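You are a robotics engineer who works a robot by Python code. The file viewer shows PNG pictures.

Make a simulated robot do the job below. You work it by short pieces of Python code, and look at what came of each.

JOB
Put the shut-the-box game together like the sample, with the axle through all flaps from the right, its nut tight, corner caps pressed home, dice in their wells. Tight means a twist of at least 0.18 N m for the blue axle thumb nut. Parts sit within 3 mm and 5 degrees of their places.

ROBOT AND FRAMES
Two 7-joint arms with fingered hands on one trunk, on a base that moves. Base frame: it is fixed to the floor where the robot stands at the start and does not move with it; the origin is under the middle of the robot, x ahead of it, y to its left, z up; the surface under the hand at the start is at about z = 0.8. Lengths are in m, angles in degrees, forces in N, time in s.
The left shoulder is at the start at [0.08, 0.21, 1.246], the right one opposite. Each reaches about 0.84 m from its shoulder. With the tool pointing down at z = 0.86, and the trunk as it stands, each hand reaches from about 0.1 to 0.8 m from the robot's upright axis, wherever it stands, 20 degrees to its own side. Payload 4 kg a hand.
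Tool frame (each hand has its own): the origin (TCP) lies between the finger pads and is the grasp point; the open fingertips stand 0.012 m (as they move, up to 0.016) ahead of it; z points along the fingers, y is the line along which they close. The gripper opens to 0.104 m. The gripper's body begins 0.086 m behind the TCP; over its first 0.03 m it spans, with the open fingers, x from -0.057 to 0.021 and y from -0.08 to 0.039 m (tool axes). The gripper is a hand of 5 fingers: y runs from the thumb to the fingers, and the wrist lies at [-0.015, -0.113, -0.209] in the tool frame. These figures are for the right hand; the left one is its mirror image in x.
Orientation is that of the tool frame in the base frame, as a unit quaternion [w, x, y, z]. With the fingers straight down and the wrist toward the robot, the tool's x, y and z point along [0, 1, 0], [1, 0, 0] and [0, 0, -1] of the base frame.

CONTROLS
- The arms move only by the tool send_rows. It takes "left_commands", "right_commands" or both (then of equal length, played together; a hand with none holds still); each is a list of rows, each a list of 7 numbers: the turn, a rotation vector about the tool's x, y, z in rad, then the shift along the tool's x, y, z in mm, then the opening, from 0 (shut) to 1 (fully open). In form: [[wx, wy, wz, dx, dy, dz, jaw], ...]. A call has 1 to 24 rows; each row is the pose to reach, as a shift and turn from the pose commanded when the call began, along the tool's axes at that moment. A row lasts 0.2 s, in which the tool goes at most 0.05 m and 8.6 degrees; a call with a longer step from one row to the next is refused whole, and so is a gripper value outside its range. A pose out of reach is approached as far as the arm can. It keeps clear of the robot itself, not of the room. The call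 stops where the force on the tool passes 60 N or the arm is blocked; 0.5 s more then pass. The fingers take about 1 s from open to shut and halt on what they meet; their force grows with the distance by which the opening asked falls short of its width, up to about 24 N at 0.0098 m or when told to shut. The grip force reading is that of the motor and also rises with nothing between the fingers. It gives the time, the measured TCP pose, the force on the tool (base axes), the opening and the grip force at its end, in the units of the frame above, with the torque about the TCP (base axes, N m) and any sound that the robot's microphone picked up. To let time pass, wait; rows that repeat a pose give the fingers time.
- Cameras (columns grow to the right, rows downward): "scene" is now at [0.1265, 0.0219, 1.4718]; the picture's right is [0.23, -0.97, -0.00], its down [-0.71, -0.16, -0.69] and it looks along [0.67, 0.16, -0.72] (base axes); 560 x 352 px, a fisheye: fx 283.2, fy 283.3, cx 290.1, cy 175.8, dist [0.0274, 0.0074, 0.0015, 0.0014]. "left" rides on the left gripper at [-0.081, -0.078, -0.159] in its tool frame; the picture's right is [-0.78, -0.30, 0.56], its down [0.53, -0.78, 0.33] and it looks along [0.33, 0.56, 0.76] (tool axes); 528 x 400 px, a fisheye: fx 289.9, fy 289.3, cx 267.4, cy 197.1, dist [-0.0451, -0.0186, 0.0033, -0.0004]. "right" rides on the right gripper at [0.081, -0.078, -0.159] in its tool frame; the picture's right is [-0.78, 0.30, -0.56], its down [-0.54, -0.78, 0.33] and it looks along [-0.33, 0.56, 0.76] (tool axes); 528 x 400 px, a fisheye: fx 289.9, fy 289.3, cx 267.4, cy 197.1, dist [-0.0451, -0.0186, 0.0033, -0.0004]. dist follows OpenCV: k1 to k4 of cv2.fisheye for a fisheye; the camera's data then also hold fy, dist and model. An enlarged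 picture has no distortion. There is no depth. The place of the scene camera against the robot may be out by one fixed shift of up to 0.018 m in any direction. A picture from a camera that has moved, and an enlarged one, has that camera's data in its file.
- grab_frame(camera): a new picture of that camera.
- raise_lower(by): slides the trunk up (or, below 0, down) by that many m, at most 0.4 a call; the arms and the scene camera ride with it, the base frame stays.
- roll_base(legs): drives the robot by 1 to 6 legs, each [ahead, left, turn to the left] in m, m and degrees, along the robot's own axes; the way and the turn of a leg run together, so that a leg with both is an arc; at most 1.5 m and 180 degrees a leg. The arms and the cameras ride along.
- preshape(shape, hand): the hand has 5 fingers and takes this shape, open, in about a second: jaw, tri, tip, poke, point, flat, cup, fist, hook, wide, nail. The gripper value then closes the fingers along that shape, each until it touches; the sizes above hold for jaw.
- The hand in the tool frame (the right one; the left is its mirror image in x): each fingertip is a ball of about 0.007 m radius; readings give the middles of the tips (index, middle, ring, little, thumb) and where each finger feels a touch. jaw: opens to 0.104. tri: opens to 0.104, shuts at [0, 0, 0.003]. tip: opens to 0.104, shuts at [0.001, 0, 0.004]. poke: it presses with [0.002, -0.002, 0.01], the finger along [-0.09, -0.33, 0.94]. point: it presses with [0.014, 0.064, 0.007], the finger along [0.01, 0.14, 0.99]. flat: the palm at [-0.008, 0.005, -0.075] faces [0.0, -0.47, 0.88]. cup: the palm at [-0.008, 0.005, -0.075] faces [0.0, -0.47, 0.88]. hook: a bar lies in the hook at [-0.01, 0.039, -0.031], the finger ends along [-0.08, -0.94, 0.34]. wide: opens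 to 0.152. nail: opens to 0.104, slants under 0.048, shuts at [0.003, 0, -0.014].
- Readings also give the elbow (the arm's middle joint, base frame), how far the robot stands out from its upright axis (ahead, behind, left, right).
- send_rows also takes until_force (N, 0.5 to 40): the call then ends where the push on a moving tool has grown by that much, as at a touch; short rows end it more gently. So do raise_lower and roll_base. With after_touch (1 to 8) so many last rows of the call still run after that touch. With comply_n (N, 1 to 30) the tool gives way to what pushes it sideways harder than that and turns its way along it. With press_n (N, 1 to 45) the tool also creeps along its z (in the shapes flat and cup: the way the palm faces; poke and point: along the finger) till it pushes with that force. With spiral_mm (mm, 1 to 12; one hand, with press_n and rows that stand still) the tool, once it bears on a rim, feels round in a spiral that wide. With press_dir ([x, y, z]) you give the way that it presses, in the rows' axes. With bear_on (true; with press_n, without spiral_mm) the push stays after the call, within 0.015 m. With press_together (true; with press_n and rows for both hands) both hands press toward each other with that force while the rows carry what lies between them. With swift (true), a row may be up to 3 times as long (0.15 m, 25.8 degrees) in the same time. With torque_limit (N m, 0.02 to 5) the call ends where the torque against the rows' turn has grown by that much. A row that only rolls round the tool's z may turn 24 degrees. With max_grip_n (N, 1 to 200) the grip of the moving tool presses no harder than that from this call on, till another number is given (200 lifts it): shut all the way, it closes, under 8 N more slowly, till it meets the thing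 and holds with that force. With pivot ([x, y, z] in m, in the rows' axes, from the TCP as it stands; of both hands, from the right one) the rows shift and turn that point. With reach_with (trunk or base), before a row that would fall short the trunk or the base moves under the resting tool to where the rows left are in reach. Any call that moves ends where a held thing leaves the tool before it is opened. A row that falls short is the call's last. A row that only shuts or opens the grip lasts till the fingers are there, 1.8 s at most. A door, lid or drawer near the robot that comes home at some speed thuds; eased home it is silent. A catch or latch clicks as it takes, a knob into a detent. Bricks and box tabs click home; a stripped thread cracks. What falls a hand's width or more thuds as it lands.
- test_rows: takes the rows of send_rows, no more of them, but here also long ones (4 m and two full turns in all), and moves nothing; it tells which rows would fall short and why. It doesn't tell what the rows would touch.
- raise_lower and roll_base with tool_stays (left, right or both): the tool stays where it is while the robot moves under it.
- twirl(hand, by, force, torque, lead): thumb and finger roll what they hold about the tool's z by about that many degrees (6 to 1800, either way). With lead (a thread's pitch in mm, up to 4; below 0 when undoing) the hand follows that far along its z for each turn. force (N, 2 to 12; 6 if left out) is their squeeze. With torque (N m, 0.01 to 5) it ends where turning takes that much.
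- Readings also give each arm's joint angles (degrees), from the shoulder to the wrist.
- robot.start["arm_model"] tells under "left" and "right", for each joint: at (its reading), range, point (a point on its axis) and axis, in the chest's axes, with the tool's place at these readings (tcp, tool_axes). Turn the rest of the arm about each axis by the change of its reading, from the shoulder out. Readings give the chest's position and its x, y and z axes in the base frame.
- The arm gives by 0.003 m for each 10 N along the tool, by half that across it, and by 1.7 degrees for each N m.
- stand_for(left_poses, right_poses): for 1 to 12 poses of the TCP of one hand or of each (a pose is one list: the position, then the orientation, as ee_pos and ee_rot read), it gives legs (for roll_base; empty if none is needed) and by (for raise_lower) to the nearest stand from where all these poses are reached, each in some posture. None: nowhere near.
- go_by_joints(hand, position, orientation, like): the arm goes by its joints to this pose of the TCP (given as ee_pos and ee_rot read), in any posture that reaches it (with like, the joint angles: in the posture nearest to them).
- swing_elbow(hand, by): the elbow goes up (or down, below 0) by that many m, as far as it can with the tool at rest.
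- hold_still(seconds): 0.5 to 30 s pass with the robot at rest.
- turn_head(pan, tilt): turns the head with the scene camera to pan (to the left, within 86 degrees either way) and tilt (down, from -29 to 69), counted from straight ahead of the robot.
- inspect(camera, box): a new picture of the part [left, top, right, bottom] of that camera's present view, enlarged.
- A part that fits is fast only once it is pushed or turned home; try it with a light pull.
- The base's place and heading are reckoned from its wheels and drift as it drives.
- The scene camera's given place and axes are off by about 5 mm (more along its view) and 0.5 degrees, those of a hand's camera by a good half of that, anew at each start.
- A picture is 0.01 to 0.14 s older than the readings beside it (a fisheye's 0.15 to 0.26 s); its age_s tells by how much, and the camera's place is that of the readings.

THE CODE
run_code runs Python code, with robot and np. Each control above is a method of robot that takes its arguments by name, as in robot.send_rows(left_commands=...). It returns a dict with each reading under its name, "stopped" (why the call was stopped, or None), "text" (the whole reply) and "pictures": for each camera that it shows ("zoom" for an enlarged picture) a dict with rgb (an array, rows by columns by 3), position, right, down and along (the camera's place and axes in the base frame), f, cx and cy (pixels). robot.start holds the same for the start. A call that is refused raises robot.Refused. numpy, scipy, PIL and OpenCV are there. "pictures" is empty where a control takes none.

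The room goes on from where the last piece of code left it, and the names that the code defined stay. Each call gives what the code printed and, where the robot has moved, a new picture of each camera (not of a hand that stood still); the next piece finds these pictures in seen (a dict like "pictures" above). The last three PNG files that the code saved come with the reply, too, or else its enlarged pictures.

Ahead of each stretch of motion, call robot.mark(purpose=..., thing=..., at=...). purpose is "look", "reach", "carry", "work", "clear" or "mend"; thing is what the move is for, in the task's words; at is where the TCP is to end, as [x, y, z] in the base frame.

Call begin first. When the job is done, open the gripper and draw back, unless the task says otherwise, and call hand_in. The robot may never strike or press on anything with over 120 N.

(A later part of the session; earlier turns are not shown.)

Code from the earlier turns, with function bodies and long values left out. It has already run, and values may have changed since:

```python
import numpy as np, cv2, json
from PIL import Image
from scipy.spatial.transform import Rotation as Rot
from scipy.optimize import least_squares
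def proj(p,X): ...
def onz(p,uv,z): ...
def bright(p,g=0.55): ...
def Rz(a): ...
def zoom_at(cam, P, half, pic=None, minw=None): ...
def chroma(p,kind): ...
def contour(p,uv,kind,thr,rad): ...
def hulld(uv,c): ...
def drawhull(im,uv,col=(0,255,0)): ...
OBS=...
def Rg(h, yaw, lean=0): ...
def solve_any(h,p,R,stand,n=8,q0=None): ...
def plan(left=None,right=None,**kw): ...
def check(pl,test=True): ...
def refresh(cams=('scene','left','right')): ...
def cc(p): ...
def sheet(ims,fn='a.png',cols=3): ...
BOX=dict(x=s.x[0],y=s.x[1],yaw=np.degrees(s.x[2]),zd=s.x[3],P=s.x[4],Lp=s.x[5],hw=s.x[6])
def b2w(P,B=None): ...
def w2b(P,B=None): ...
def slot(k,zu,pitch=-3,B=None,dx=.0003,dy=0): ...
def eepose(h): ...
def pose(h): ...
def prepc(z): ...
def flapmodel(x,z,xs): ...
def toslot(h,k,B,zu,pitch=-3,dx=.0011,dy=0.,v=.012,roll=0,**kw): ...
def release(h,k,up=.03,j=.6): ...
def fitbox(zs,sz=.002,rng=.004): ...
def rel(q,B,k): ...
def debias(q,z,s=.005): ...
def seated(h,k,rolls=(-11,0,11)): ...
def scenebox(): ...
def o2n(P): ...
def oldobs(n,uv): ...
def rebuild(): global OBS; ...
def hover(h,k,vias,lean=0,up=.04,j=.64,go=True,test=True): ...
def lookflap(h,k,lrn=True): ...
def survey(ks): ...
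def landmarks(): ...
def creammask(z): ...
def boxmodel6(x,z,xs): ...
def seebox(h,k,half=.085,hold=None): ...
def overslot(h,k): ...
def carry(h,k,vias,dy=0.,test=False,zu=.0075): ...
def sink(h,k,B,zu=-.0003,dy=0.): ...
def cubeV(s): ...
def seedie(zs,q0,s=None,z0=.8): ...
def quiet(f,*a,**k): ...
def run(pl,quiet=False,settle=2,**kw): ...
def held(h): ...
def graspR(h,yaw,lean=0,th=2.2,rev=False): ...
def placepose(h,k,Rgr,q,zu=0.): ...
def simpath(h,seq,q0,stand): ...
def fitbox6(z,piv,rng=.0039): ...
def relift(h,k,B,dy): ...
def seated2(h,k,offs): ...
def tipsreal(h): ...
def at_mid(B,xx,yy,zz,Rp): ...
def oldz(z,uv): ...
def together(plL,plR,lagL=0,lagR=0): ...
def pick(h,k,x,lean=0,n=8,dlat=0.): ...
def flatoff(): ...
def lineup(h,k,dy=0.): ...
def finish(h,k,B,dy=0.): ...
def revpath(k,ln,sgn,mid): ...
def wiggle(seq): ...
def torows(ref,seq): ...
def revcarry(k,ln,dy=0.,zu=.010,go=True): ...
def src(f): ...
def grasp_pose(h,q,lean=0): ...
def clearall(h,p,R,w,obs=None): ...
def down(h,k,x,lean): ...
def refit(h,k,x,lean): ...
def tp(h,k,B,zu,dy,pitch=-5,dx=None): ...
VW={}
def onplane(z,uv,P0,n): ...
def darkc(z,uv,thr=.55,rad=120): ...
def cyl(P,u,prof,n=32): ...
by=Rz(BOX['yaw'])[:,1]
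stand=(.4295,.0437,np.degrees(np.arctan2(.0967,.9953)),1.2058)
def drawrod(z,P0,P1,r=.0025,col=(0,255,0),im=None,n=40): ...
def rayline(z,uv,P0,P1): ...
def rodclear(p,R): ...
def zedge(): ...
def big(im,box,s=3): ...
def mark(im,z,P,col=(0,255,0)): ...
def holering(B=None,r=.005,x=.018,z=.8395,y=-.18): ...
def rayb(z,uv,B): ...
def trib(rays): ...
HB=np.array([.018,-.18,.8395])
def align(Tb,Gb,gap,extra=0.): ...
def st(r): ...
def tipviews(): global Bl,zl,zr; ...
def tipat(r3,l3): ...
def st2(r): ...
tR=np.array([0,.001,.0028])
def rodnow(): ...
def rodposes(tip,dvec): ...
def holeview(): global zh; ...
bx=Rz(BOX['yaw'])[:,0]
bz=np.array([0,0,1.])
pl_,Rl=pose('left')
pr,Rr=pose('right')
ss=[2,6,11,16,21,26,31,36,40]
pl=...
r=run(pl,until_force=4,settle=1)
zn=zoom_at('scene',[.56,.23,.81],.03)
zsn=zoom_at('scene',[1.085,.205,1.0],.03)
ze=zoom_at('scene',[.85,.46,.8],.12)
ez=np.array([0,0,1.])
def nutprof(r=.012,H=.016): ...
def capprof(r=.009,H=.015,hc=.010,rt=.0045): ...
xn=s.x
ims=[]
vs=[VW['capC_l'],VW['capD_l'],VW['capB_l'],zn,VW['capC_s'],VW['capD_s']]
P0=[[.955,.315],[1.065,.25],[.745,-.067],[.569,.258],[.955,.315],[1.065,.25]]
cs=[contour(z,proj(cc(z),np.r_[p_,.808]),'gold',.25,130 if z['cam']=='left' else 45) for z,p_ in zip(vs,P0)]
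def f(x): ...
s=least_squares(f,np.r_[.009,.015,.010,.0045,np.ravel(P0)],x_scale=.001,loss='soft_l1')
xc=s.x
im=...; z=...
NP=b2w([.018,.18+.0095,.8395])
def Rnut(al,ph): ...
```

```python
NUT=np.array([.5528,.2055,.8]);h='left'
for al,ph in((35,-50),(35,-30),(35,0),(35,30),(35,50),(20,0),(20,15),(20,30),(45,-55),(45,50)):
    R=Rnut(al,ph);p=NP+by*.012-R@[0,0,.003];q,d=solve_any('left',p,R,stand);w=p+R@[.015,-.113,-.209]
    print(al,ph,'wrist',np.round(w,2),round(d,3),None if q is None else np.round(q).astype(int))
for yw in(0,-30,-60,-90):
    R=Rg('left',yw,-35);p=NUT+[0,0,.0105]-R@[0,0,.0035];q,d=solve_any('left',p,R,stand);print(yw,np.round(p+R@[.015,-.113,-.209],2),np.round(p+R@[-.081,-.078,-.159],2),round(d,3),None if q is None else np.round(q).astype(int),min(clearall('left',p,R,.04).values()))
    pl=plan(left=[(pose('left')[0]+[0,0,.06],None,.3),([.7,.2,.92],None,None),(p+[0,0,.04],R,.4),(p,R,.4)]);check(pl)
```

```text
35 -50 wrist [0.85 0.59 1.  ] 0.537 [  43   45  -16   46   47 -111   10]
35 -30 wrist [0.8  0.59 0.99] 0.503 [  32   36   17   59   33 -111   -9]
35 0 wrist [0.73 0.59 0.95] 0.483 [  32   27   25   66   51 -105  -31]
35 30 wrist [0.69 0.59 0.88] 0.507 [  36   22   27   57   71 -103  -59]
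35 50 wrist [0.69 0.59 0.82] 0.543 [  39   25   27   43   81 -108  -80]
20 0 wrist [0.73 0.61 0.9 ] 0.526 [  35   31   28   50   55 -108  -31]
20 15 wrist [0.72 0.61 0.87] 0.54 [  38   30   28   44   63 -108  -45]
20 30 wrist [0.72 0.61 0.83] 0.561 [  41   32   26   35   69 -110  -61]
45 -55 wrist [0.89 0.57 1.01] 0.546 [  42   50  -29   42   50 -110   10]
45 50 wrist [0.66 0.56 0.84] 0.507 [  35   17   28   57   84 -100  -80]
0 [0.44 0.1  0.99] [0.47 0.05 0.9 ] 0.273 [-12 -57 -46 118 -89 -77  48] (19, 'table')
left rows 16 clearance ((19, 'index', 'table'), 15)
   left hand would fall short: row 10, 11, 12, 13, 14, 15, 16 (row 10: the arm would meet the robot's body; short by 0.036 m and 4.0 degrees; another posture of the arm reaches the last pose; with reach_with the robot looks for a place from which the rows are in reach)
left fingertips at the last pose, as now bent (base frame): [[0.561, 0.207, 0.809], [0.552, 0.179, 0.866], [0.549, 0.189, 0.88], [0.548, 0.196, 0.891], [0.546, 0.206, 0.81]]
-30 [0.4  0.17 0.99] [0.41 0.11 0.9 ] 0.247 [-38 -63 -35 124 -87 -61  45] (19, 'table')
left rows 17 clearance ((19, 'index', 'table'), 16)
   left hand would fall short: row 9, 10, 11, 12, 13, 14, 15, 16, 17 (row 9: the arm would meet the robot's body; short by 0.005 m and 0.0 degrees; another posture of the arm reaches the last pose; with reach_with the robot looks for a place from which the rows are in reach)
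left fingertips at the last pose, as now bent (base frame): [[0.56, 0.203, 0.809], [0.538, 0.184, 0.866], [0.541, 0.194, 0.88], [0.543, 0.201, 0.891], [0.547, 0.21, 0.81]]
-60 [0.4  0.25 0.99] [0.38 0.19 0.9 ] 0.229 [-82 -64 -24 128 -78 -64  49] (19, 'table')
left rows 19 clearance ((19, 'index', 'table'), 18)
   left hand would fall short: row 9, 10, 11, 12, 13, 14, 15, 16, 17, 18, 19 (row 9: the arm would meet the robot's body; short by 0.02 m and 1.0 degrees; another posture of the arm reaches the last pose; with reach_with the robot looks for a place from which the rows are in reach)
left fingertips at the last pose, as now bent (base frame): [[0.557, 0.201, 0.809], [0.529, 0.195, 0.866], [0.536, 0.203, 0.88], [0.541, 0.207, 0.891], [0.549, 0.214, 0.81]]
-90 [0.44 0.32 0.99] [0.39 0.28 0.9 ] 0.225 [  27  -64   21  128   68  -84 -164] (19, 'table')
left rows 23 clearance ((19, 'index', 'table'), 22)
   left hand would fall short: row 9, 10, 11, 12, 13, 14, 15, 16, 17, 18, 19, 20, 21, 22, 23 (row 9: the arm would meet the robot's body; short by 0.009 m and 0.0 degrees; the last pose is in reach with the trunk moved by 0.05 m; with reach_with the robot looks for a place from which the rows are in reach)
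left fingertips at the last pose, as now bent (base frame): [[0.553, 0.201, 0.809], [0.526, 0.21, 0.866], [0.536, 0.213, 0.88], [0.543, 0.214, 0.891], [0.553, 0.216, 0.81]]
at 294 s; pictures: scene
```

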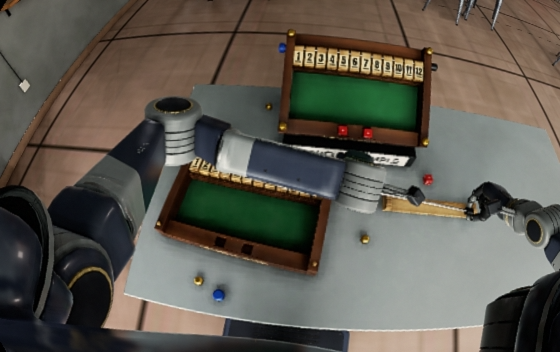

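```python
OBS2=OBS+[('capA',np.array([.5684,.258,.808]),np.eye(3),np.array([.008,.008,.008]))]
for ln in(-35,-28):
  for yw in(-100,-115,-130,-150,-170):
    R=Rg('left',yw,ln);p=NUT+[0,0,.0105]-R@[0,0,.0035];c=clearall('left',p,R,.04,OBS2)
    print(ln,yw,np.round(p+R@[.015,-.113,-.209],2),np.round(p+R@[-.081,-.078,-.159],2),sorted((v,k) for k,v in c.items())[:3])
    pl=plan(left=[(pose('left')[0]+[0,0,.06],None,.3),([.76,.2,.94],Rg('left',-50,0),None),([.64,.26,.92],Rg('left',yw*.85,ln*.6),None),(p+[0,0,.04],R,.4),(p,R,.4)]);check(pl)
```

```text
-35 -100 [0.46 0.34 0.99] [0.41 0.31 0.9 ] [((9, 'capA'), 'tip'), ((12, 'capA'), 'thumb'), ((19, 'table'), 'index')]
left rows 19 clearance ((19, 'index', 'table'), 18)
   left hand would fall short: row 16, 17, 18, 19 (row 16: joint 1, 3 at its end (1 is at the shoulder); short by 0.04 m and 6.0 degrees; another posture of the arm reaches the last pose; with reach_with the robot looks for a place from which the rows are in reach)
left fingertips at the last pose, as now bent (base frame): [[0.552, 0.201, 0.809], [0.527, 0.215, 0.866], [0.537, 0.216, 0.88], [0.544, 0.216, 0.891], [0.554, 0.216, 0.81]]
-35 -115 [0.5  0.35 0.99] [0.44 0.34 0.9 ] [((6, 'capA'), 'thumb'), ((7, 'capA'), 'tip'), ((19, 'table'), 'index')]
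left rows 20 clearance ((19, 'index', 'table'), 19)
   left hand would fall short: row 17, 18, 19, 20 (row 17: joint 1, 3 at its end (1 is at the shoulder); short by 0.009 m and 2.0 degrees; another posture of the arm reaches the last pose; with reach_with the robot looks for a place from which the rows are in reach)
left fingertips at the last pose, as now bent (base frame): [[0.55, 0.202, 0.809], [0.529, 0.222, 0.866], [0.539, 0.22, 0.88], [0.546, 0.218, 0.891], [0.556, 0.216, 0.81]]
-35 -130 [0.54 0.36 0.99] [0.48 0.37 0.9 ] [((6, 'capA'), 'thumb'), ((9, 'capA'), 'tip'), ((19, 'table'), 'index')]
left rows 22 clearance ((19, 'index', 'table'), 21)
   left hand would fall short: row 20, 21, 22 (row 20: joint 1, 3 at its end (1 is at the shoulder); short by 0.011 m and 2.0 degrees; another posture of the arm reaches the last pose; with reach_with the robot looks for a place from which the rows are in reach)
left fingertips at the last pose, as now bent (base frame): [[0.549, 0.203, 0.809], [0.534, 0.228, 0.866], [0.543, 0.224, 0.88], [0.549, 0.22, 0.891], [0.558, 0.215, 0.81]]
-35 -150 [0.6  0.36 0.99] [0.54 0.38 0.9 ] [((10, 'capA'), 'thumb'), ((14, 'capA'), 'tip'), ((19, 'table'), 'index')]
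left rows 24 clearance ((19, 'index', 'table'), 23)
   every row is in reach
left fingertips at the last pose, as now bent (base frame): [[0.548, 0.205, 0.809], [0.542, 0.234, 0.866], [0.549, 0.227, 0.88], [0.554, 0.221, 0.891], [0.561, 0.213, 0.81]]
-35 -170 [0.65 0.33 0.99] [0.6  0.38 0.9 ] [((19, 'capA'), 'thumb'), ((19, 'table'), 'index'), ((22, 'capA'), 'tip')]
left rows 26 clearance ((19, 'index', 'table'), 25)
   every row is in reach
left fingertips at the last pose, as now bent (base frame): [[0.547, 0.208, 0.809], [0.552, 0.236, 0.866], [0.556, 0.227, 0.88], [0.558, 0.221, 0.891], [0.562, 0.211, 0.81]]
-28 -100 [0.49 0.33 1.01] [0.42 0.31 0.92] [((9, 'capA'), 'tip'), ((11, 'capA'), 'thumb'), ((20, 'table'), 'index')]
left rows 19 clearance ((20, 'thumb', 'table'), 18)
   left hand would fall short: row 16, 17, 18, 19 (row 16: joint 1, 3 at its end (1 is at the shoulder); short by 0.022 m and 3.0 degrees; another posture of the arm reaches the last pose; with reach_with the robot looks for a place from which the rows are in reach)
left fingertips at the last pose, as now bent (base frame): [[0.552, 0.201, 0.809], [0.534, 0.214, 0.869], [0.545, 0.214, 0.882], [0.554, 0.214, 0.892], [0.554, 0.216, 0.81]]
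-28 -115 [0.52 0.34 1.01] [0.45 0.34 0.92] [((8, 'capA'), 'thumb'), ((8, 'capA'), 'tip'), ((20, 'table'), 'index')]
left rows 20 clearance ((20, 'thumb', 'table'), 19)
   left hand would fall short: row 18, 19, 20 (row 18: joint 1, 3 at its end (1 is at the shoulder); short by 0.028 m and 4.0 degrees; another posture of the arm reaches the last pose; with reach_with the robot looks for a place from which the rows are in reach)
left fingertips at the last pose, as now bent (base frame): [[0.55, 0.202, 0.809], [0.536, 0.219, 0.869], [0.547, 0.217, 0.882], [0.555, 0.214, 0.892], [0.556, 0.216, 0.81]]
-28 -130 [0.56 0.35 1.01] [0.49 0.36 0.92] [((8, 'capA'), 'thumb'), ((11, 'capA'), 'tip'), ((20, 'table'), 'index')]
left rows 22 clearance ((20, 'thumb', 'table'), 21)
   left hand would fall short: row 21, 22 (row 21: joint 1, 3 at its end (1 is at the shoulder); short by 0.011 m and 0.0 degrees; another posture of the arm reaches the last pose; with reach_with the robot looks for a place from which the rows are in reach)
left fingertips at the last pose, as now bent (base frame): [[0.549, 0.203, 0.809], [0.539, 0.223, 0.869], [0.55, 0.218, 0.882], [0.557, 0.214, 0.892], [0.558, 0.215, 0.81]]
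-28 -150 [0.61 0.34 1.01] [0.55 0.37 0.92] [((13, 'capA'), 'thumb'), ((16, 'capA'), 'tip'), ((20, 'table'), 'index')]
left rows 24 clearance ((20, 'thumb', 'table'), 23)
   every row is in reach
left fingertips at the last pose, as now bent (base frame): [[0.548, 0.205, 0.809], [0.546, 0.227, 0.869], [0.554, 0.219, 0.882], [0.559, 0.212, 0.892], [0.561, 0.213, 0.81]]
-28 -170 [0.65 0.31 1.01] [0.6  0.36 0.92] [((20, 'table'), 'index'), ((20, 'table'), 'thumb'), ((25, 'capA'), 'tip')]
left rows 26 clearance ((20, 'thumb', 'table'), 25)
   every row is in reach
left fingertips at the last pose, as now bent (base frame): [[0.547, 0.208, 0.809], [0.553, 0.229, 0.869], [0.558, 0.219, 0.882], [0.56, 0.211, 0.892], [0.562, 0.211, 0.81]]
at 294 s; pictures: scene
```

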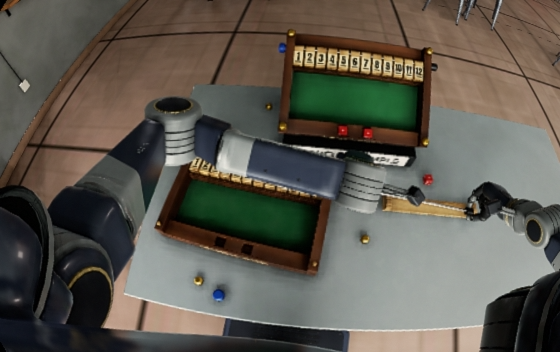

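```python
RN=Rg('left',-158,-35);pN=NUT+[0,0,.0105]-RN@[0,0,.0035]
robot.mark(purpose='reach',thing='blue axle thumb nut',at=list(pN))
p,R=pose('left')
pl=plan(left=[(p+[0,0,.055],None,.3),([.77,.17,.94],Rg('left',-50,0),.4),([.63,.25,.92],Rg('left',-130,-20),None),(pN+[0,.005,.05],RN,.42),(pN+[0,0,.035],RN,.42)],v=.045,blend=.04);pl['left']=[(p,R,.2)]+pl['left'];check(pl)
r=run(pl);st2(r)
refresh();zA=zoom_at('scene',b2w([.018,-.11,.84]),.06);zn=zoom_at('left',NUT+[0,0,.009],.025);sheet([bright(zA,.6),bright(zn,.6)])
```

```text
left rows 25 clearance ((31, 'curl', 'peg'), 0)
   every row is in reach
left fingertips at the last pose, as now bent (base frame): [[0.548, 0.206, 0.844], [0.546, 0.235, 0.901], [0.552, 0.227, 0.915], [0.556, 0.221, 0.926], [0.561, 0.212, 0.845]]
left t 300.5 pos [0.5541 0.2089 0.8476] err [ 2.1  1.5 -0.8] [ 0.  -0.2 -0.1] F [0.0, -0.5, 0.7] w 0.0421 g 0.1 elbow [0.4  0.54 1.12] q [  99   72 -134  127   99  -71 -151]
left [0.5538, 0.2088, 0.8478] {'ft_force': [0.0, -0.5, 0.7], 'mean force': [0.41, -0.16, -0.19], 'gripper_width': 0.0421, 'grasp_force': 0.1} [[0.0006, 0.0295, 0.0046], [0.0, -0.0299, 0.0026]]
right [0.8524, -0.3183, 0.8429] {'ft_force': [0.3, -0.2, -0.7], 'mean force': [0.07, -0.2, -0.59], 'gripper_width': 0.019, 'grasp_force': 14.0, 'touch': [[0.0012, 0.0109, 0.0041], None, None, None, [0.001, -0.0087, 0.0029]]} [[0.0009, 0.0143, 0.0035], [0.0009, -0.014, 0.0022]]
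at 301 s; pictures: scene, left, a.png
```

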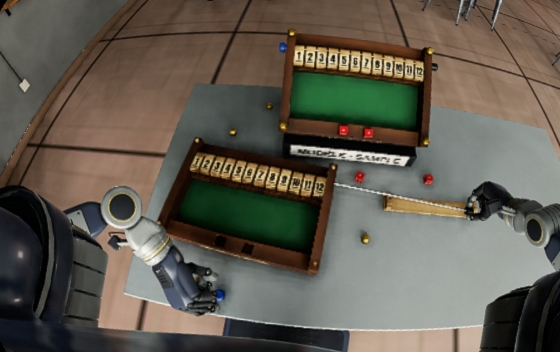

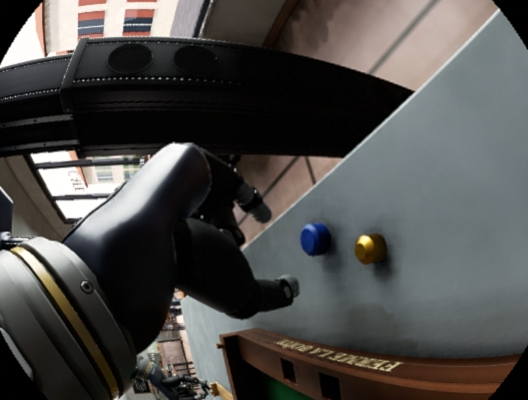

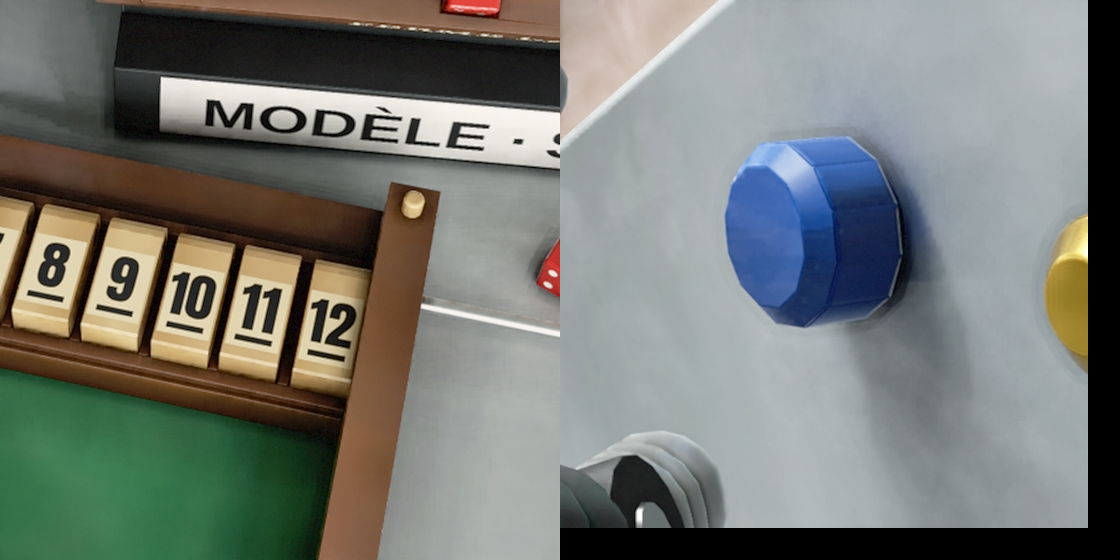

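```python
h='right'
def headnow():
    p,R=pose('right');e=eepose('right')[0];Hd=(p+e)/2+R@tR;return w2b(Hd)-HB,(p+e)/2
def feed(to,step=.0125,uf=4,off=(0,0),**kw):
    e,pm=headnow();p,R=pose('right');D=to-e[1];n=int(np.ceil(D/step));corr=bx*(off[0]-e[0])+bz*(off[1]-e[2])
    seq=[(p+by*D*t+corr*min(1,t*D/.03),R,0) for t in np.arange(1,n+1)/n]
    r=run({'right':seq},until_force=uf,settle=1,**kw);e,pm=headnow();print('head',np.round(e*1000,1),'tip in by',round((e[1]+.0105+.372)*1000));print({k[6:]:v for k,v in r.items() if k.startswith('right') and ('touch' in k or 'mean' in k or 'torque' in k)});return r
print(headnow()[0]);robot.mark(purpose='work',thing='axle through the flaps',at=list(b2w(HB-[0,.0105,-.003])))
r=feed(-.175,off=(0,.0002))
refresh();zA=zoom_at('scene',b2w([.018,-.085,.84]),.09);zB=zoom_at('scene',b2w([.018,.07,.84]),.09);sheet([bright(zA,.6),bright(zB,.6)])
```

```text
[-0.0012 -0.3432  0.0005]
right t 308.4 pos [ 0.8539 -0.1524  0.8403] err [ 0.6 -2.1 -2.1] [-0.  0.  0.] F [-0.9, 0.5, 0.1] w 0.019 g 13.8 elbow [ 0.54 -0.42  1.05] q [  88   58 -115  120   24  -60   56]
head [   1.  -176.6   -2. ] tip in by 206
{'wrist_torque': [0.0, 0.0, 0.02], 'touch': [[0.001, 0.0107, 0.0024], None, None, None, [0.0001, -0.0083, 0.0033]]}
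at 308 s; pictures: scene, right, a.png
```

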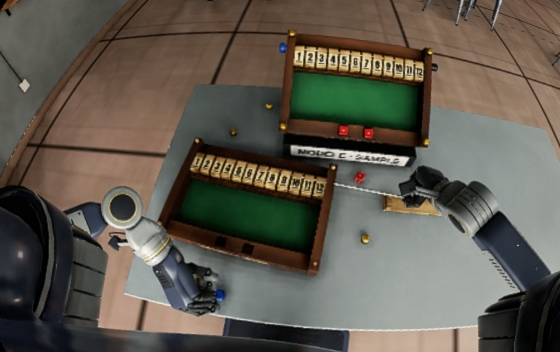

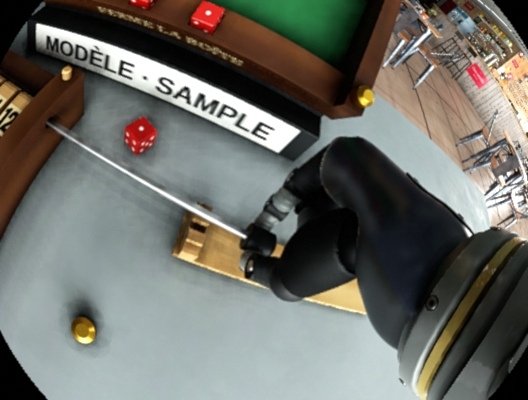

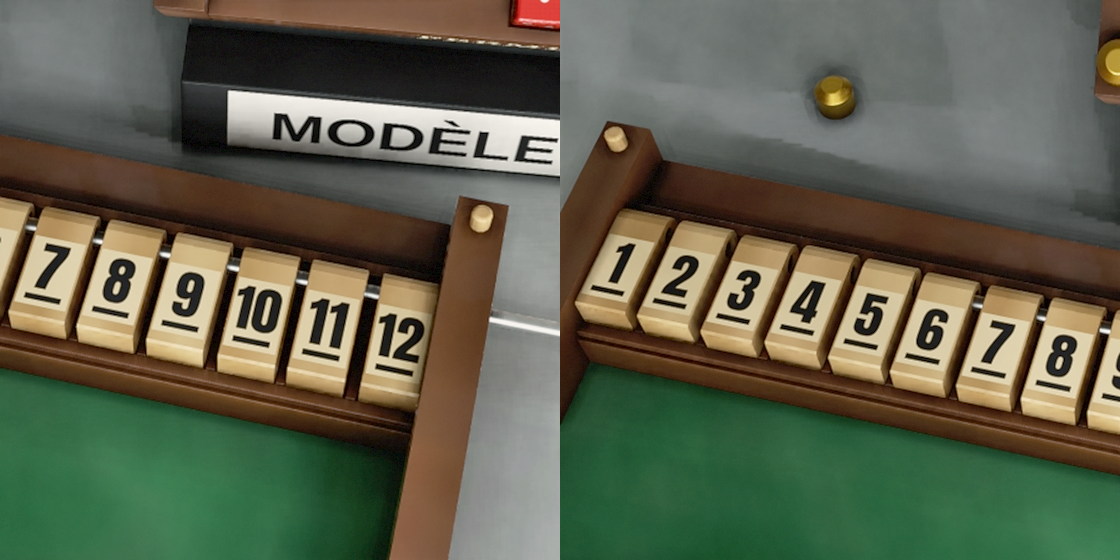

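```python
r=feed(-.030,off=(-.0003,.0004))
refresh();zA=zoom_at('right',b2w(HB-[0,.015,0]),.035);zB=zoom_at('scene',b2w([.018,.12,.84]),.08);sheet([bright(zA,.6),bright(zB,.6)])
```

```text
right t 310.6 pos [ 0.8528 -0.1158  0.8431] err [   2.2 -110.     0.4] [ 0.1  0.2 -0.3] F [-1.3, 0.2, -1.9] w 0.0181 g 13.7 elbow [ 0.57 -0.4   1.02] q [  82   53 -114  121   19  -67   60]
STOPPED: stopped in row 4 (right hand): the force on the tool changed by as much as was asked; the commanded pose now lies on the row's line, as far along as t
head [   0.7 -140.9   -0. ] tip in by 242
{'wrist_torque': [0.02, 0.02, 0.0], 'touch': [[0.0008, 0.011, 0.0032], None, None, None, [0.0011, -0.0092, 0.0029]]}
at 311 s; pictures: scene, right, a.png
```

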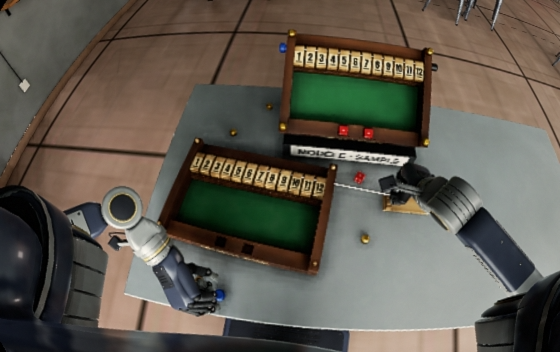

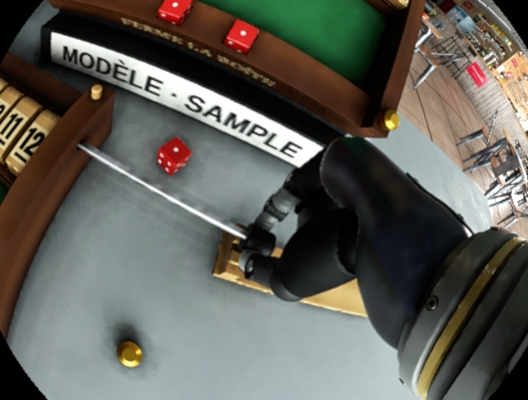

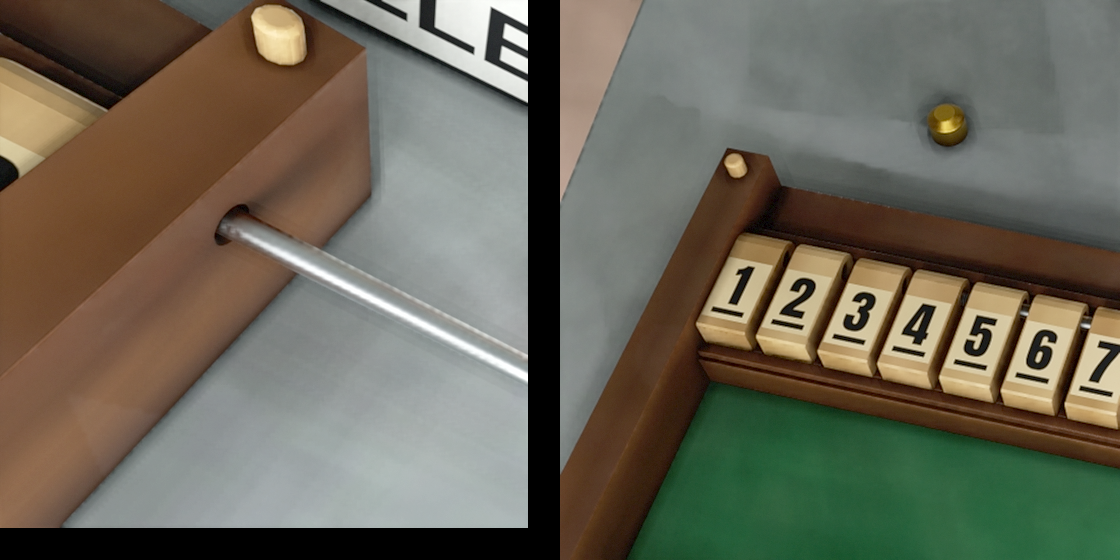

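```python
print(r['text'][r['text'].index('stopped in'):])
p,R=pose('right');z1=zoom_at('right',p,.025);z2=zoom_at('scene',slot(4,.831)[0],.02);z3=zoom_at('scene',p,.03)
zb_=zoom_at('scene',b2w([0,0,.837]),.1);B_,o=fitbox([zb_],sz=.0005);print(B_)
survey([3,4,5])
Image.fromarray(np.hstack([big(bright(z1,.6),(60,60,460,460),2),big(bright(z2,.6),(180,180,380,380),4)])).save('a.png')
sheet([bright(z3,.6),o[0][0]],'b.png')
```

```text
stopped in row 4 (right hand): the force on the tool changed by as much as was asked; the commanded pose now lies on the row's line, as far along as the tool got
{'x': np.float64(0.8303479390495525), 'y': np.float64(0.20479414262741327), 'yaw': np.float64(0.7434734726539598), 'zd': np.float64(0.835202029804484), 'P': 0.027, 'Lp': 0.0526, 'hw': 0.00195}
seat 3 [-0.02 -0.51  0.3 ] 0.2 n 106 | free [ 0.2 -0.5 -0. ] [-0.5 -1.2] 106
seat 4 [0.12 0.1  0.3 ] 0.07 n 112 | free [ 0.  -0.1  0.6] [-0.4 -0.5] 112
seat 5 [0.08 0.28 0.3 ] 0.31 n 112 | free [-0.   0.1  0.5] [-0.  -0.9] 112
at 311 s; pictures: a.png, b.png
```

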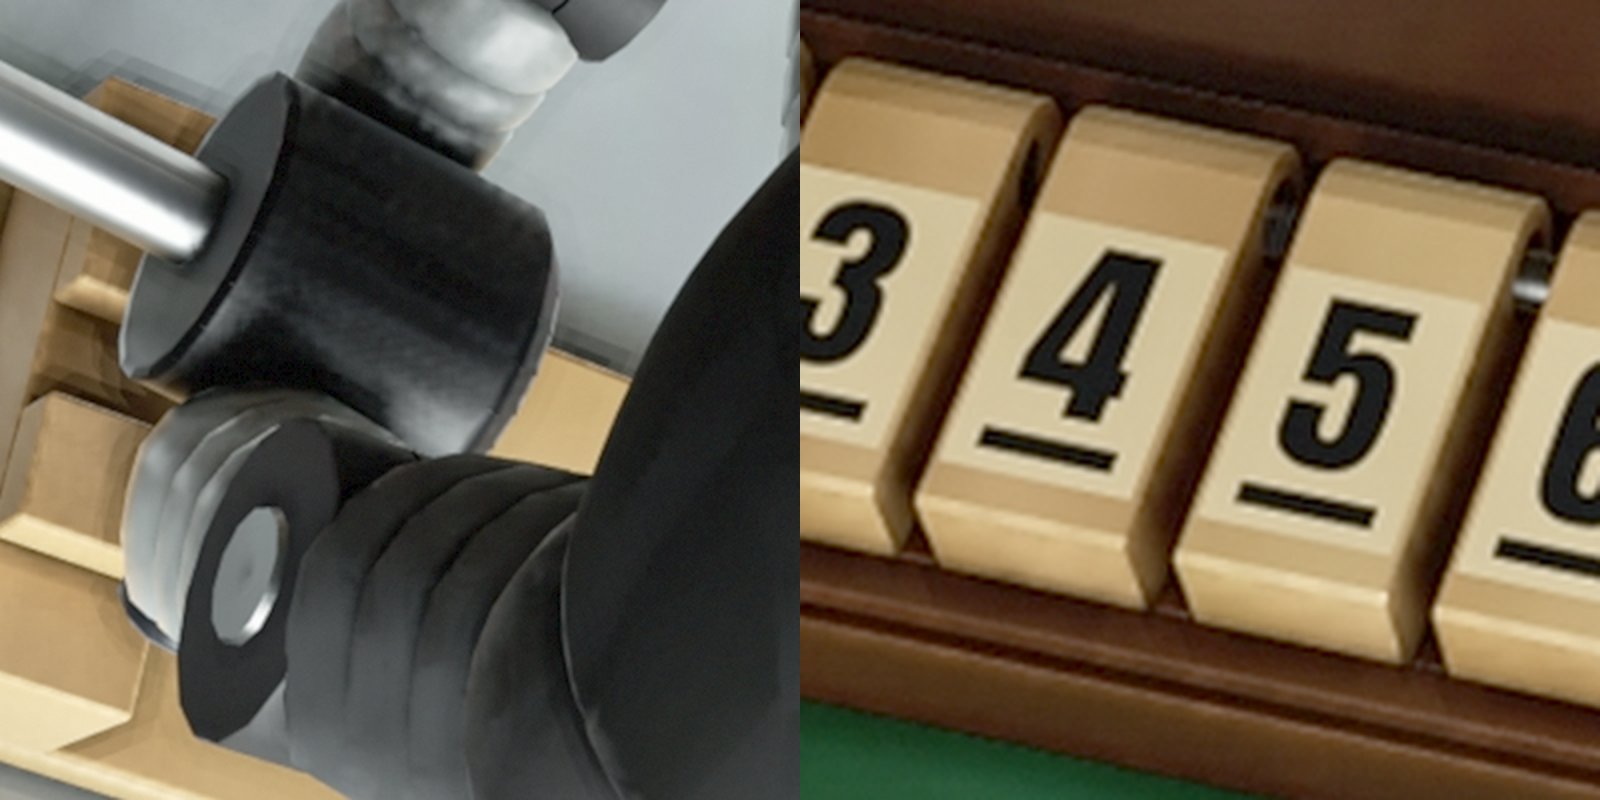

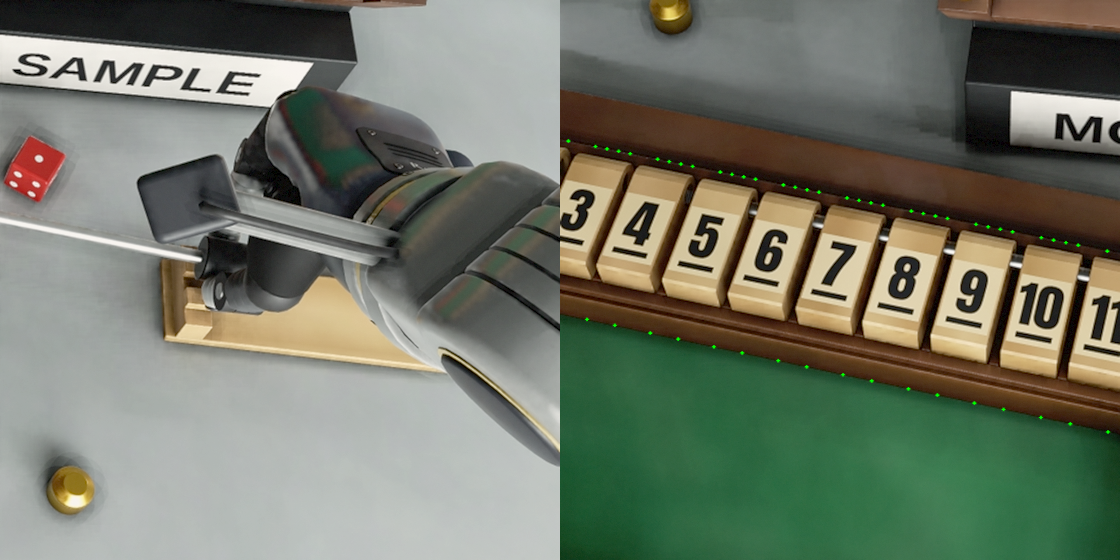

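```python
p,R=pose('right');corr=-bx*.0013-bz*.0013
seq=[(p+corr*.7+by*.0005,R,0),(p+corr+by*.003,R,0),(p+corr+by*.008,R,0),(p+corr+by*.016,R,0),(p+corr+by*.026,R,0),(p+corr+by*.034,R,0)]
r=run({'right':seq},until_force=4,settle=3);e,pm=headnow();print('head',np.round(e*1000,1),'tip in by',round((e[1]+.0105+.372)*1000));print({k[6:]:v for k,v in r.items() if k.startswith('right') and ('touch' in k or 'mean' in k or 'torque' in k)})
```

```text
right t 313.1 pos [ 0.8514 -0.0864  0.8426] err [ 0.4 -4.6  0.9] [-0.1 -0.1 -0.2] F [0.6, -0.2, -1.9] w 0.0181 g 13.9 elbow [ 0.59 -0.38  1.  ] q [  75   48 -112  121   14  -72   63]
head [  -0.2 -110.2    0.2] tip in by 272
{'mean force': [0.85, -0.63, -1.3], 'wrist_torque': [0.0, -0.02, 0.03], 'touch': [[0.0005, 0.0109, 0.0029], None, None, None, [0.0012, -0.0092, 0.0022]]}
at 313 s; pictures: scene, right
```

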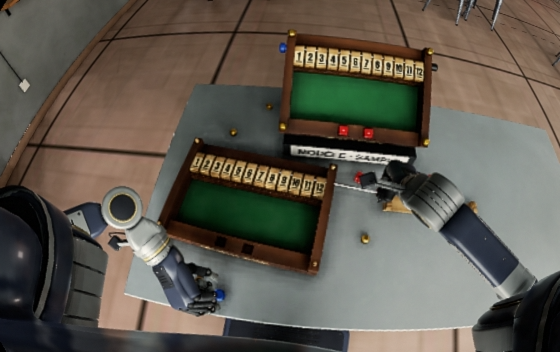

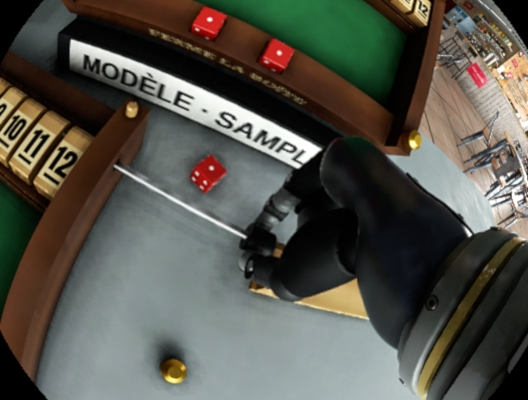

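```python
p,R=pose('right');corr=bx*.0005-bz*.0011
ss=[2,8,18,28,38,48,58,68,78]
seq=[(p+corr*min(1,s_/4)+by*s_/1000,R,0) for s_ in ss]
r=run({'right':seq},until_force=5,comply_n=2,settle=2);e,pm=headnow();print('head',np.round(e*1000,1),'tip in by',round((e[1]+.0105+.372)*1000));print({k[6:]:v for k,v in r.items() if k.startswith('right') and ('touch' in k or 'mean' in k or 'torque' in k)})
refresh();zA=zoom_at('right',b2w(HB-[0,.015,0]),.035);zB=zoom_at('scene',b2w([.018,.14,.84]),.06);sheet([bright(zA,.6),bright(zB,.6)])
```

```text
right t 316.8 pos [ 0.8493 -0.0057  0.8412] err [-1.6  2.8 -0.4] [0.1 0.1 0. ] F [0.3, 0.2, -1.1] w 0.0178 g 14.4 elbow [ 0.64 -0.31  0.97] q [  55   38 -103  116    6  -84   68]
head [ -1.4 -30.6  -1. ] tip in by 352
{'mean force': [0.37, 0.07, -0.92], 'wrist_torque': [0.0, -0.01, 0.0], 'touch': [[0.0011, 0.0106, 0.0026], None, None, None, [0.0006, -0.0088, 0.0029]]}
at 317 s; pictures: scene, right, a.png
```

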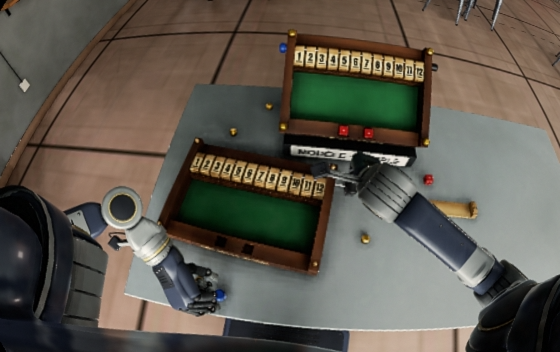

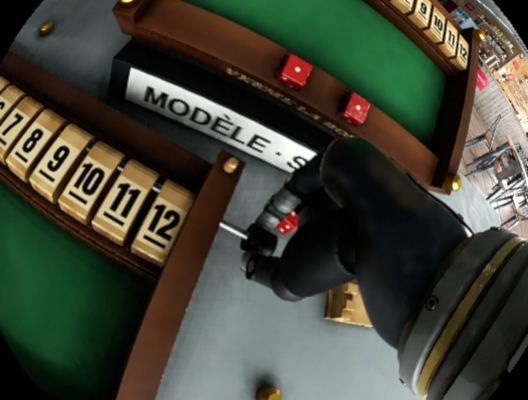

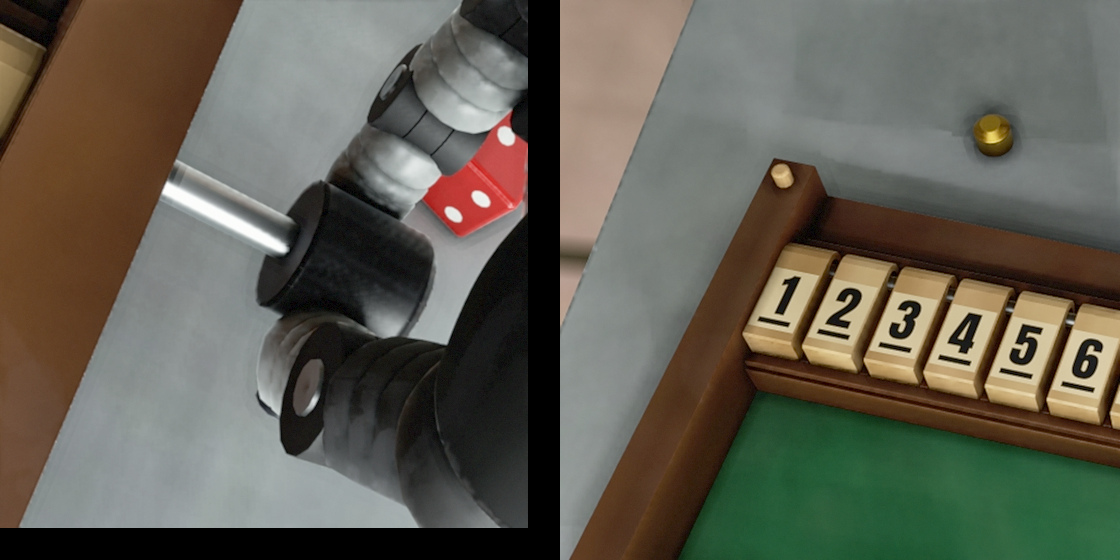

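```python
Br,imb=seebox('right',12)
jb=w2b(onz(cc(zA),(290,235),Br['zd']+.004),Br);print(jb);gap=-.18-jb[1];print('gap',gap)
p,R=pose('right');ss=[3,8,13]+list(np.arange(gap*1000-4,gap*1000+2.6,1.1))
seq=[(p-bz*.0006*min(1,s_/4)+by*s_/1000,R,0) for s_ in ss]
r=run({'right':seq},until_force=3,settle=2);e,pm=headnow();print('head',np.round(e*1000,1));print({k[6:]:v for k,v in r.items() if k.startswith('right') and ('touch' in k or 'mean' in k or 'torque' in k)},r['text'][-300:])
refresh();zA=zoom_at('right',b2w(HB-[0,.005,0]),.03);zB=zoom_at('scene',b2w([.018,.17,.84]),.03);Br,imb=seebox('right',12);sheet([bright(zA,.6),bright(zB,.6)])
```

```text
Traceback (most recent call last):
  File "code77", line 32, in seebox
    B,out,tl=fitbox6(z,b2w([0,(6.5-k)*BOX['P'],.836]));print(h,'box',np.array([B[k_] for k_ in('x','y','yaw','zd')]),np.round(tl,2),'n',out[0][1]);return B,out[0][0]
             ~~~~~~~^^^^^^^^^^^^^^^^^^^^^^^^^^^^^^^^^^
  File "code97", line 3, in fitbox6
    z['piv']=np.array(piv);x0=np.array([BOX['x'],BOX['y'],BOX['yaw'],BOX['zd'],0,0]);g=prep(z);q=cc(z)
                                                                                                 ~~^^^
  File "code22", line 3, in cc
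    def cc(p): return corr2(p,CD[p['cam']],SH)
                      ~~~~~^^^^^^^^^^^^^^^^^^^
  File "code21", line 14, in corr2
    q=corr(p,D)
TypeError: 'numpy.ndarray' object is not callable
at 317 s; pictures: 1329_zoom.png
```

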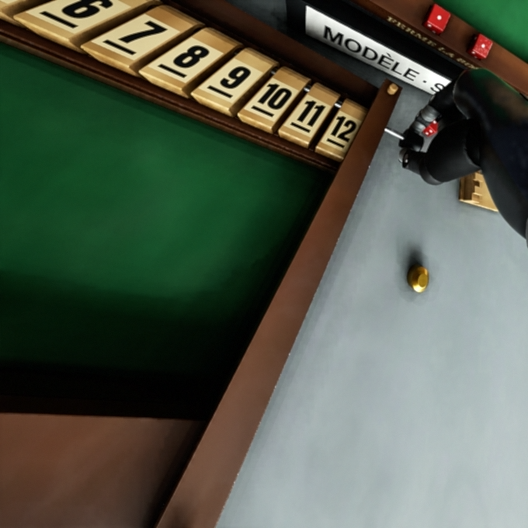

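```python
import linecache,re,ast
def alldefs():
    D={}
    for i in range(1,400):
        k='code%d'%i
        if k in linecache.cache:
            s_=''.join(linecache.cache[k][2])
            try:t_=ast.parse(s_)
            except Exception:continue
            for n_ in t_.body:
                if isinstance(n_,ast.FunctionDef):D[n_.name]=(k,ast.get_source_segment(s_,n_))
    return D
AD=alldefs();print([k for k in AD if not callable(globals().get(k))]);print(AD['corr'])
exec(AD['corr'][1])
print(sorted(AD))
```

```text
['corr', 'ex', 'u2']
('code7', "def corr(p,d):\n    # d: 6-vector, shift (camera axes) and rotation (camera axes)\n    q=dict(p);R=camR(p);R2=R@Rot.from_rotvec(d[3:]).as_matrix()\n    q['position']=np.array(p['position'])+R@d[:3];q['right'],q['down'],q['along']=R2.T\n    return q")
['Rdown', 'Rg', 'Rnut', 'Rq', 'Rx', 'Ry', 'Rz', 'T', 'align', 'alldefs', 'at_index', 'at_mid', 'b2w', 'ball', 'big', 'box2w', 'boxmodel', 'boxmodel6', 'boxpts', 'brief', 'bright', 'brownmask', 'bundle', 'camR', 'capprof', 'carry', 'cc', 'check', 'chroma', 'clear', 'clearall', 'cmp', 'contour', 'corr', 'corr2', 'creammask', 'cubeV', 'cyl', 'darkc', 'debias', 'down', 'drawhull', 'drawrod', 'edgefit', 'edgescore', 'eepose', 'ex', 'f', 'feed', 'finish', 'fitall', 'fitbox', 'fitbox6', 'fitflap', 'fk', 'flapP', 'flapR', 'flapV', 'flapW', 'flapgen', 'flapmodel', 'flatoff', 'fp', 'graspR', 'grasp_pose', 'grip', 'handpts', 'headnow', 'held', 'holering', 'holeview', 'hover', 'hulld', 'ik', 'inhand', 'init', 'landmarks', 'learn', 'lineup', 'logcam', 'lookflap', 'lower', 'mark', 'mkobs', 'multifit', 'nrows', 'nudge', 'nutprof', 'o2n', 'oldobs', 'oldz', 'onplane', 'onplane_b', 'onz', 'ortho', 'overslot', 'path', 'pick', 'placepose', 'plan', 'pocket', 'pose', 'prep', 'prepc', 'proj',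 'qR', 'qfrom', 'quiet', 'ray', 'rayb', 'rayline', 'rebuild', 'rect', 'rectbox', 'refit', 'refresh', 'rel', 'release', 'relift', 'revcarry', 'revpath', 'rodclear', 'rodnow', 'rodposes', 'rodr', 'run', 'sample', 'save', 'scenebox', 'sdf', 'search', 'seated', 'seated2', 'seebox', 'seedie', 'seeflap', 'seg', 'sheet', 'show', 'simpath', 'sink', 'slot', 'solve_any', 'src', 'st', 'st2', 'survey', 'tipat', 'tips', 'tipsreal', 'tipviews', 'together', 'toolfor', 'torows', 'toslot', 'tp', 'tri', 'trib', 'u2', 'upd', 'w2b', 'wiggle', 'yawscan', 'zb', 'zedge', 'zoom', 'zoom_at']
at 317 s; pictures: none, as the robot has not moved
```

```python
print([k for k,(c_,s_) in AD.items() if re.search(r'\b(ex|u2)\(',s_) and k not in('ex','u2')])
Br,imb=seebox('right',11,half=.05)
jb=w2b(onz(cc(zA),(290,235),Br['zd']+.004),Br);print(jb);gap=-.18-jb[1];print('gap',gap)
assert .016<gap<.024
p,R=pose('right');ss=[3,8,13]+list(np.arange(gap*1000-4,gap*1000+2.6,1.1))
seq=[(p-bz*.0006*min(1,s_/4)+by*s_/1000,R,0) for s_ in ss]
r=run({'right':seq},until_force=3,settle=2);e,pm=headnow();print('head',np.round(e*1000,1));print({k[6:]:v for k,v in r.items() if k.startswith('right') and ('touch' in k or 'mean' in k or 'torque' in k)},r['text'][-300:])
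refresh();zA=zoom_at('right',b2w(HB-[0,.005,0]),.03);zB=zoom_at('scene',b2w([.018,.17,.84]),.03);Br,imb=seebox('right',11,half=.05);sheet([bright(zA,.6),bright(zB,.6),imb])
```

```text
[]
right box [0.8291 0.2073 0.9249 0.8352] [-0.13 -0.02] n 181
[ 0.019  -0.2025  0.8392]
gap 0.022493961565047654
right t 319.5 pos [0.8505 0.0165 0.8419] err [ 1.5 -3.   1.3] [-0.1 -0.1  0. ] F [0.3, -3.0, -1.0] w 0.0174 g 14.0 elbow [ 0.65 -0.29  0.96] q [ 48  36 -99 114   4 -86  70]
STOPPED: stopped in row 11 (right hand): the force on the tool changed by as much as was asked; the commanded pose now lies on the row's line, as far along as 
head [-0.2 -8.3 -0.7]
{'wrist_torque': [-0.01, 0.03, 0.0], 'touch': [[0.0006, 0.0111, 0.003], None, None, None, [0.0, -0.009, 0.0027]]} 4, 0.0456, 1.1998]
chest axes: [[0.9953, 0.0967, -0.0015], [-0.0967, 0.9953, -0.0002], [0.0014, 0.0004, 1.0]]
head pan, tilt: [8.0, 60.0]
stopped in row 11 (right hand): the force on the tool changed by as much as was asked; the commanded pose now lies on the row's line, as far along as the tool got
right box [0.8302 0.2066 1.0046 0.8359] [-0.15 -0.01] n 171
at 319 s; pictures: scene, right, a.png
```

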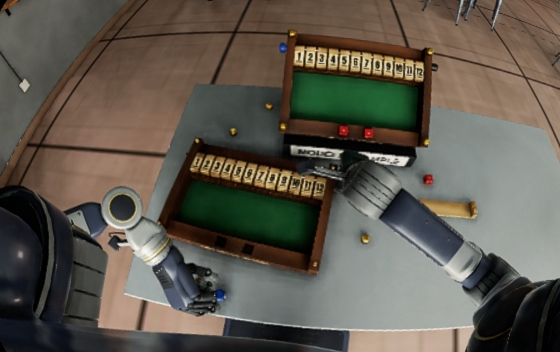

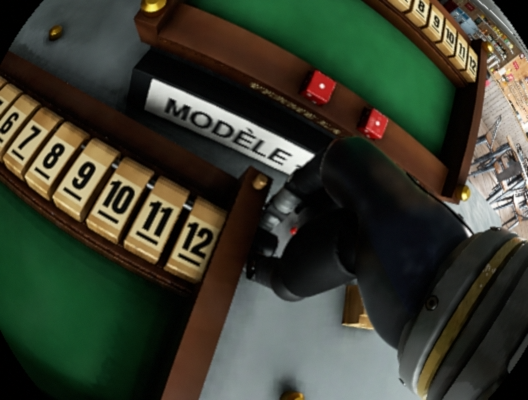

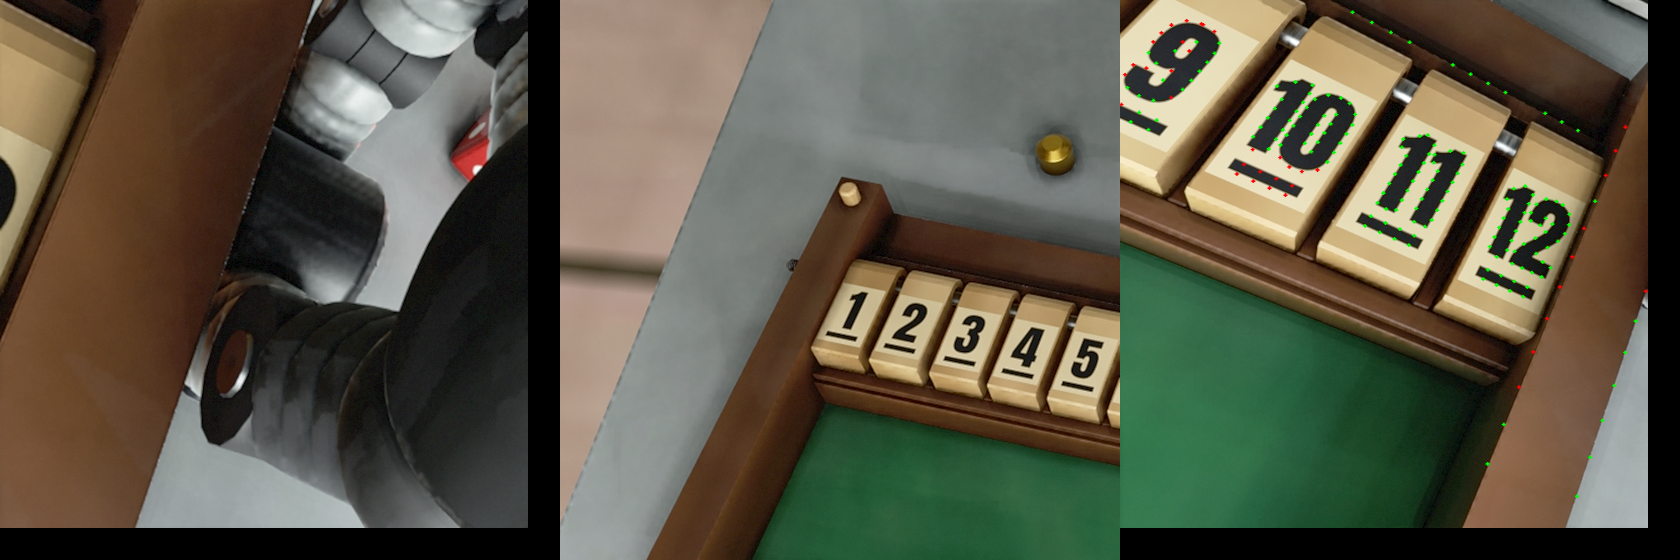

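```python
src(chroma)
def nutV(C,R,r=.012,H=.017,hn=.004,ch=.0025,rn=.0065):
    # C: centre of the mouth, R: z from the mouth to the closed face
    t=np.arange(12)*np.pi/6;ring=lambda rr,z_:np.c_[rr*np.cos(t),rr*np.sin(t),0*t+z_]
    return np.vstack([ring(rn,0),ring(r,hn),ring(r,H-ch),ring(r-ch,H)])@R.T+C
zn=zoom_at('left',NUT+[0,0,.009],.02);zns=zoom_at('scene',NUT+[0,0,.009],.02)
c1=contour(zn,proj(cc(zn),NUT+[0,0,.009]),'blue',.25,200)
best=None
for a0 in(0,10,20):
    def f(x):return hulld(proj(cc(zn),nutV(np.r_[x[:2],.8],Rz(x[2]),x[3],.017,x[4],x[5])),c1)
    s=least_squares(f,[NUT[0],NUT[1],a0+.1,.012,.004,.0025],x_scale=[.001,.001,5,.001,.001,.001],loss='soft_l1')
    if best is None or s.cost<best.cost:best=s
x=best.x;print(x,np.abs(best.fun).mean())
im=bright(zn,.6).copy();V=nutV(np.r_[x[:2],.8],Rz(x[2]),x[3],.017,x[4],x[5]);mark(im,zn,V)
for q_ in c1:cv2.circle(im,tuple(np.round(q_).astype(int)),1,(255,0,0),-1)
im2=bright(zns,.6).copy();mark(im2,zns,V[24:])
Image.fromarray(np.hstack([big(im,(100,100,428,428),3),big(im2,(198,198,362,362),6)])).save('a.png')
```

```text
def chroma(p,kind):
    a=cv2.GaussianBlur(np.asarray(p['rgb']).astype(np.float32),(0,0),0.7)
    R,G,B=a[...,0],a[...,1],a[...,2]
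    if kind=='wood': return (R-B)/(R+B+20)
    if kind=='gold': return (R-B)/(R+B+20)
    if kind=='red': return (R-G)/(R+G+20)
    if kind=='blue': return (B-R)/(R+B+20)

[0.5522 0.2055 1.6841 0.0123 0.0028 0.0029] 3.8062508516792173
at 319 s; pictures: a.png
```

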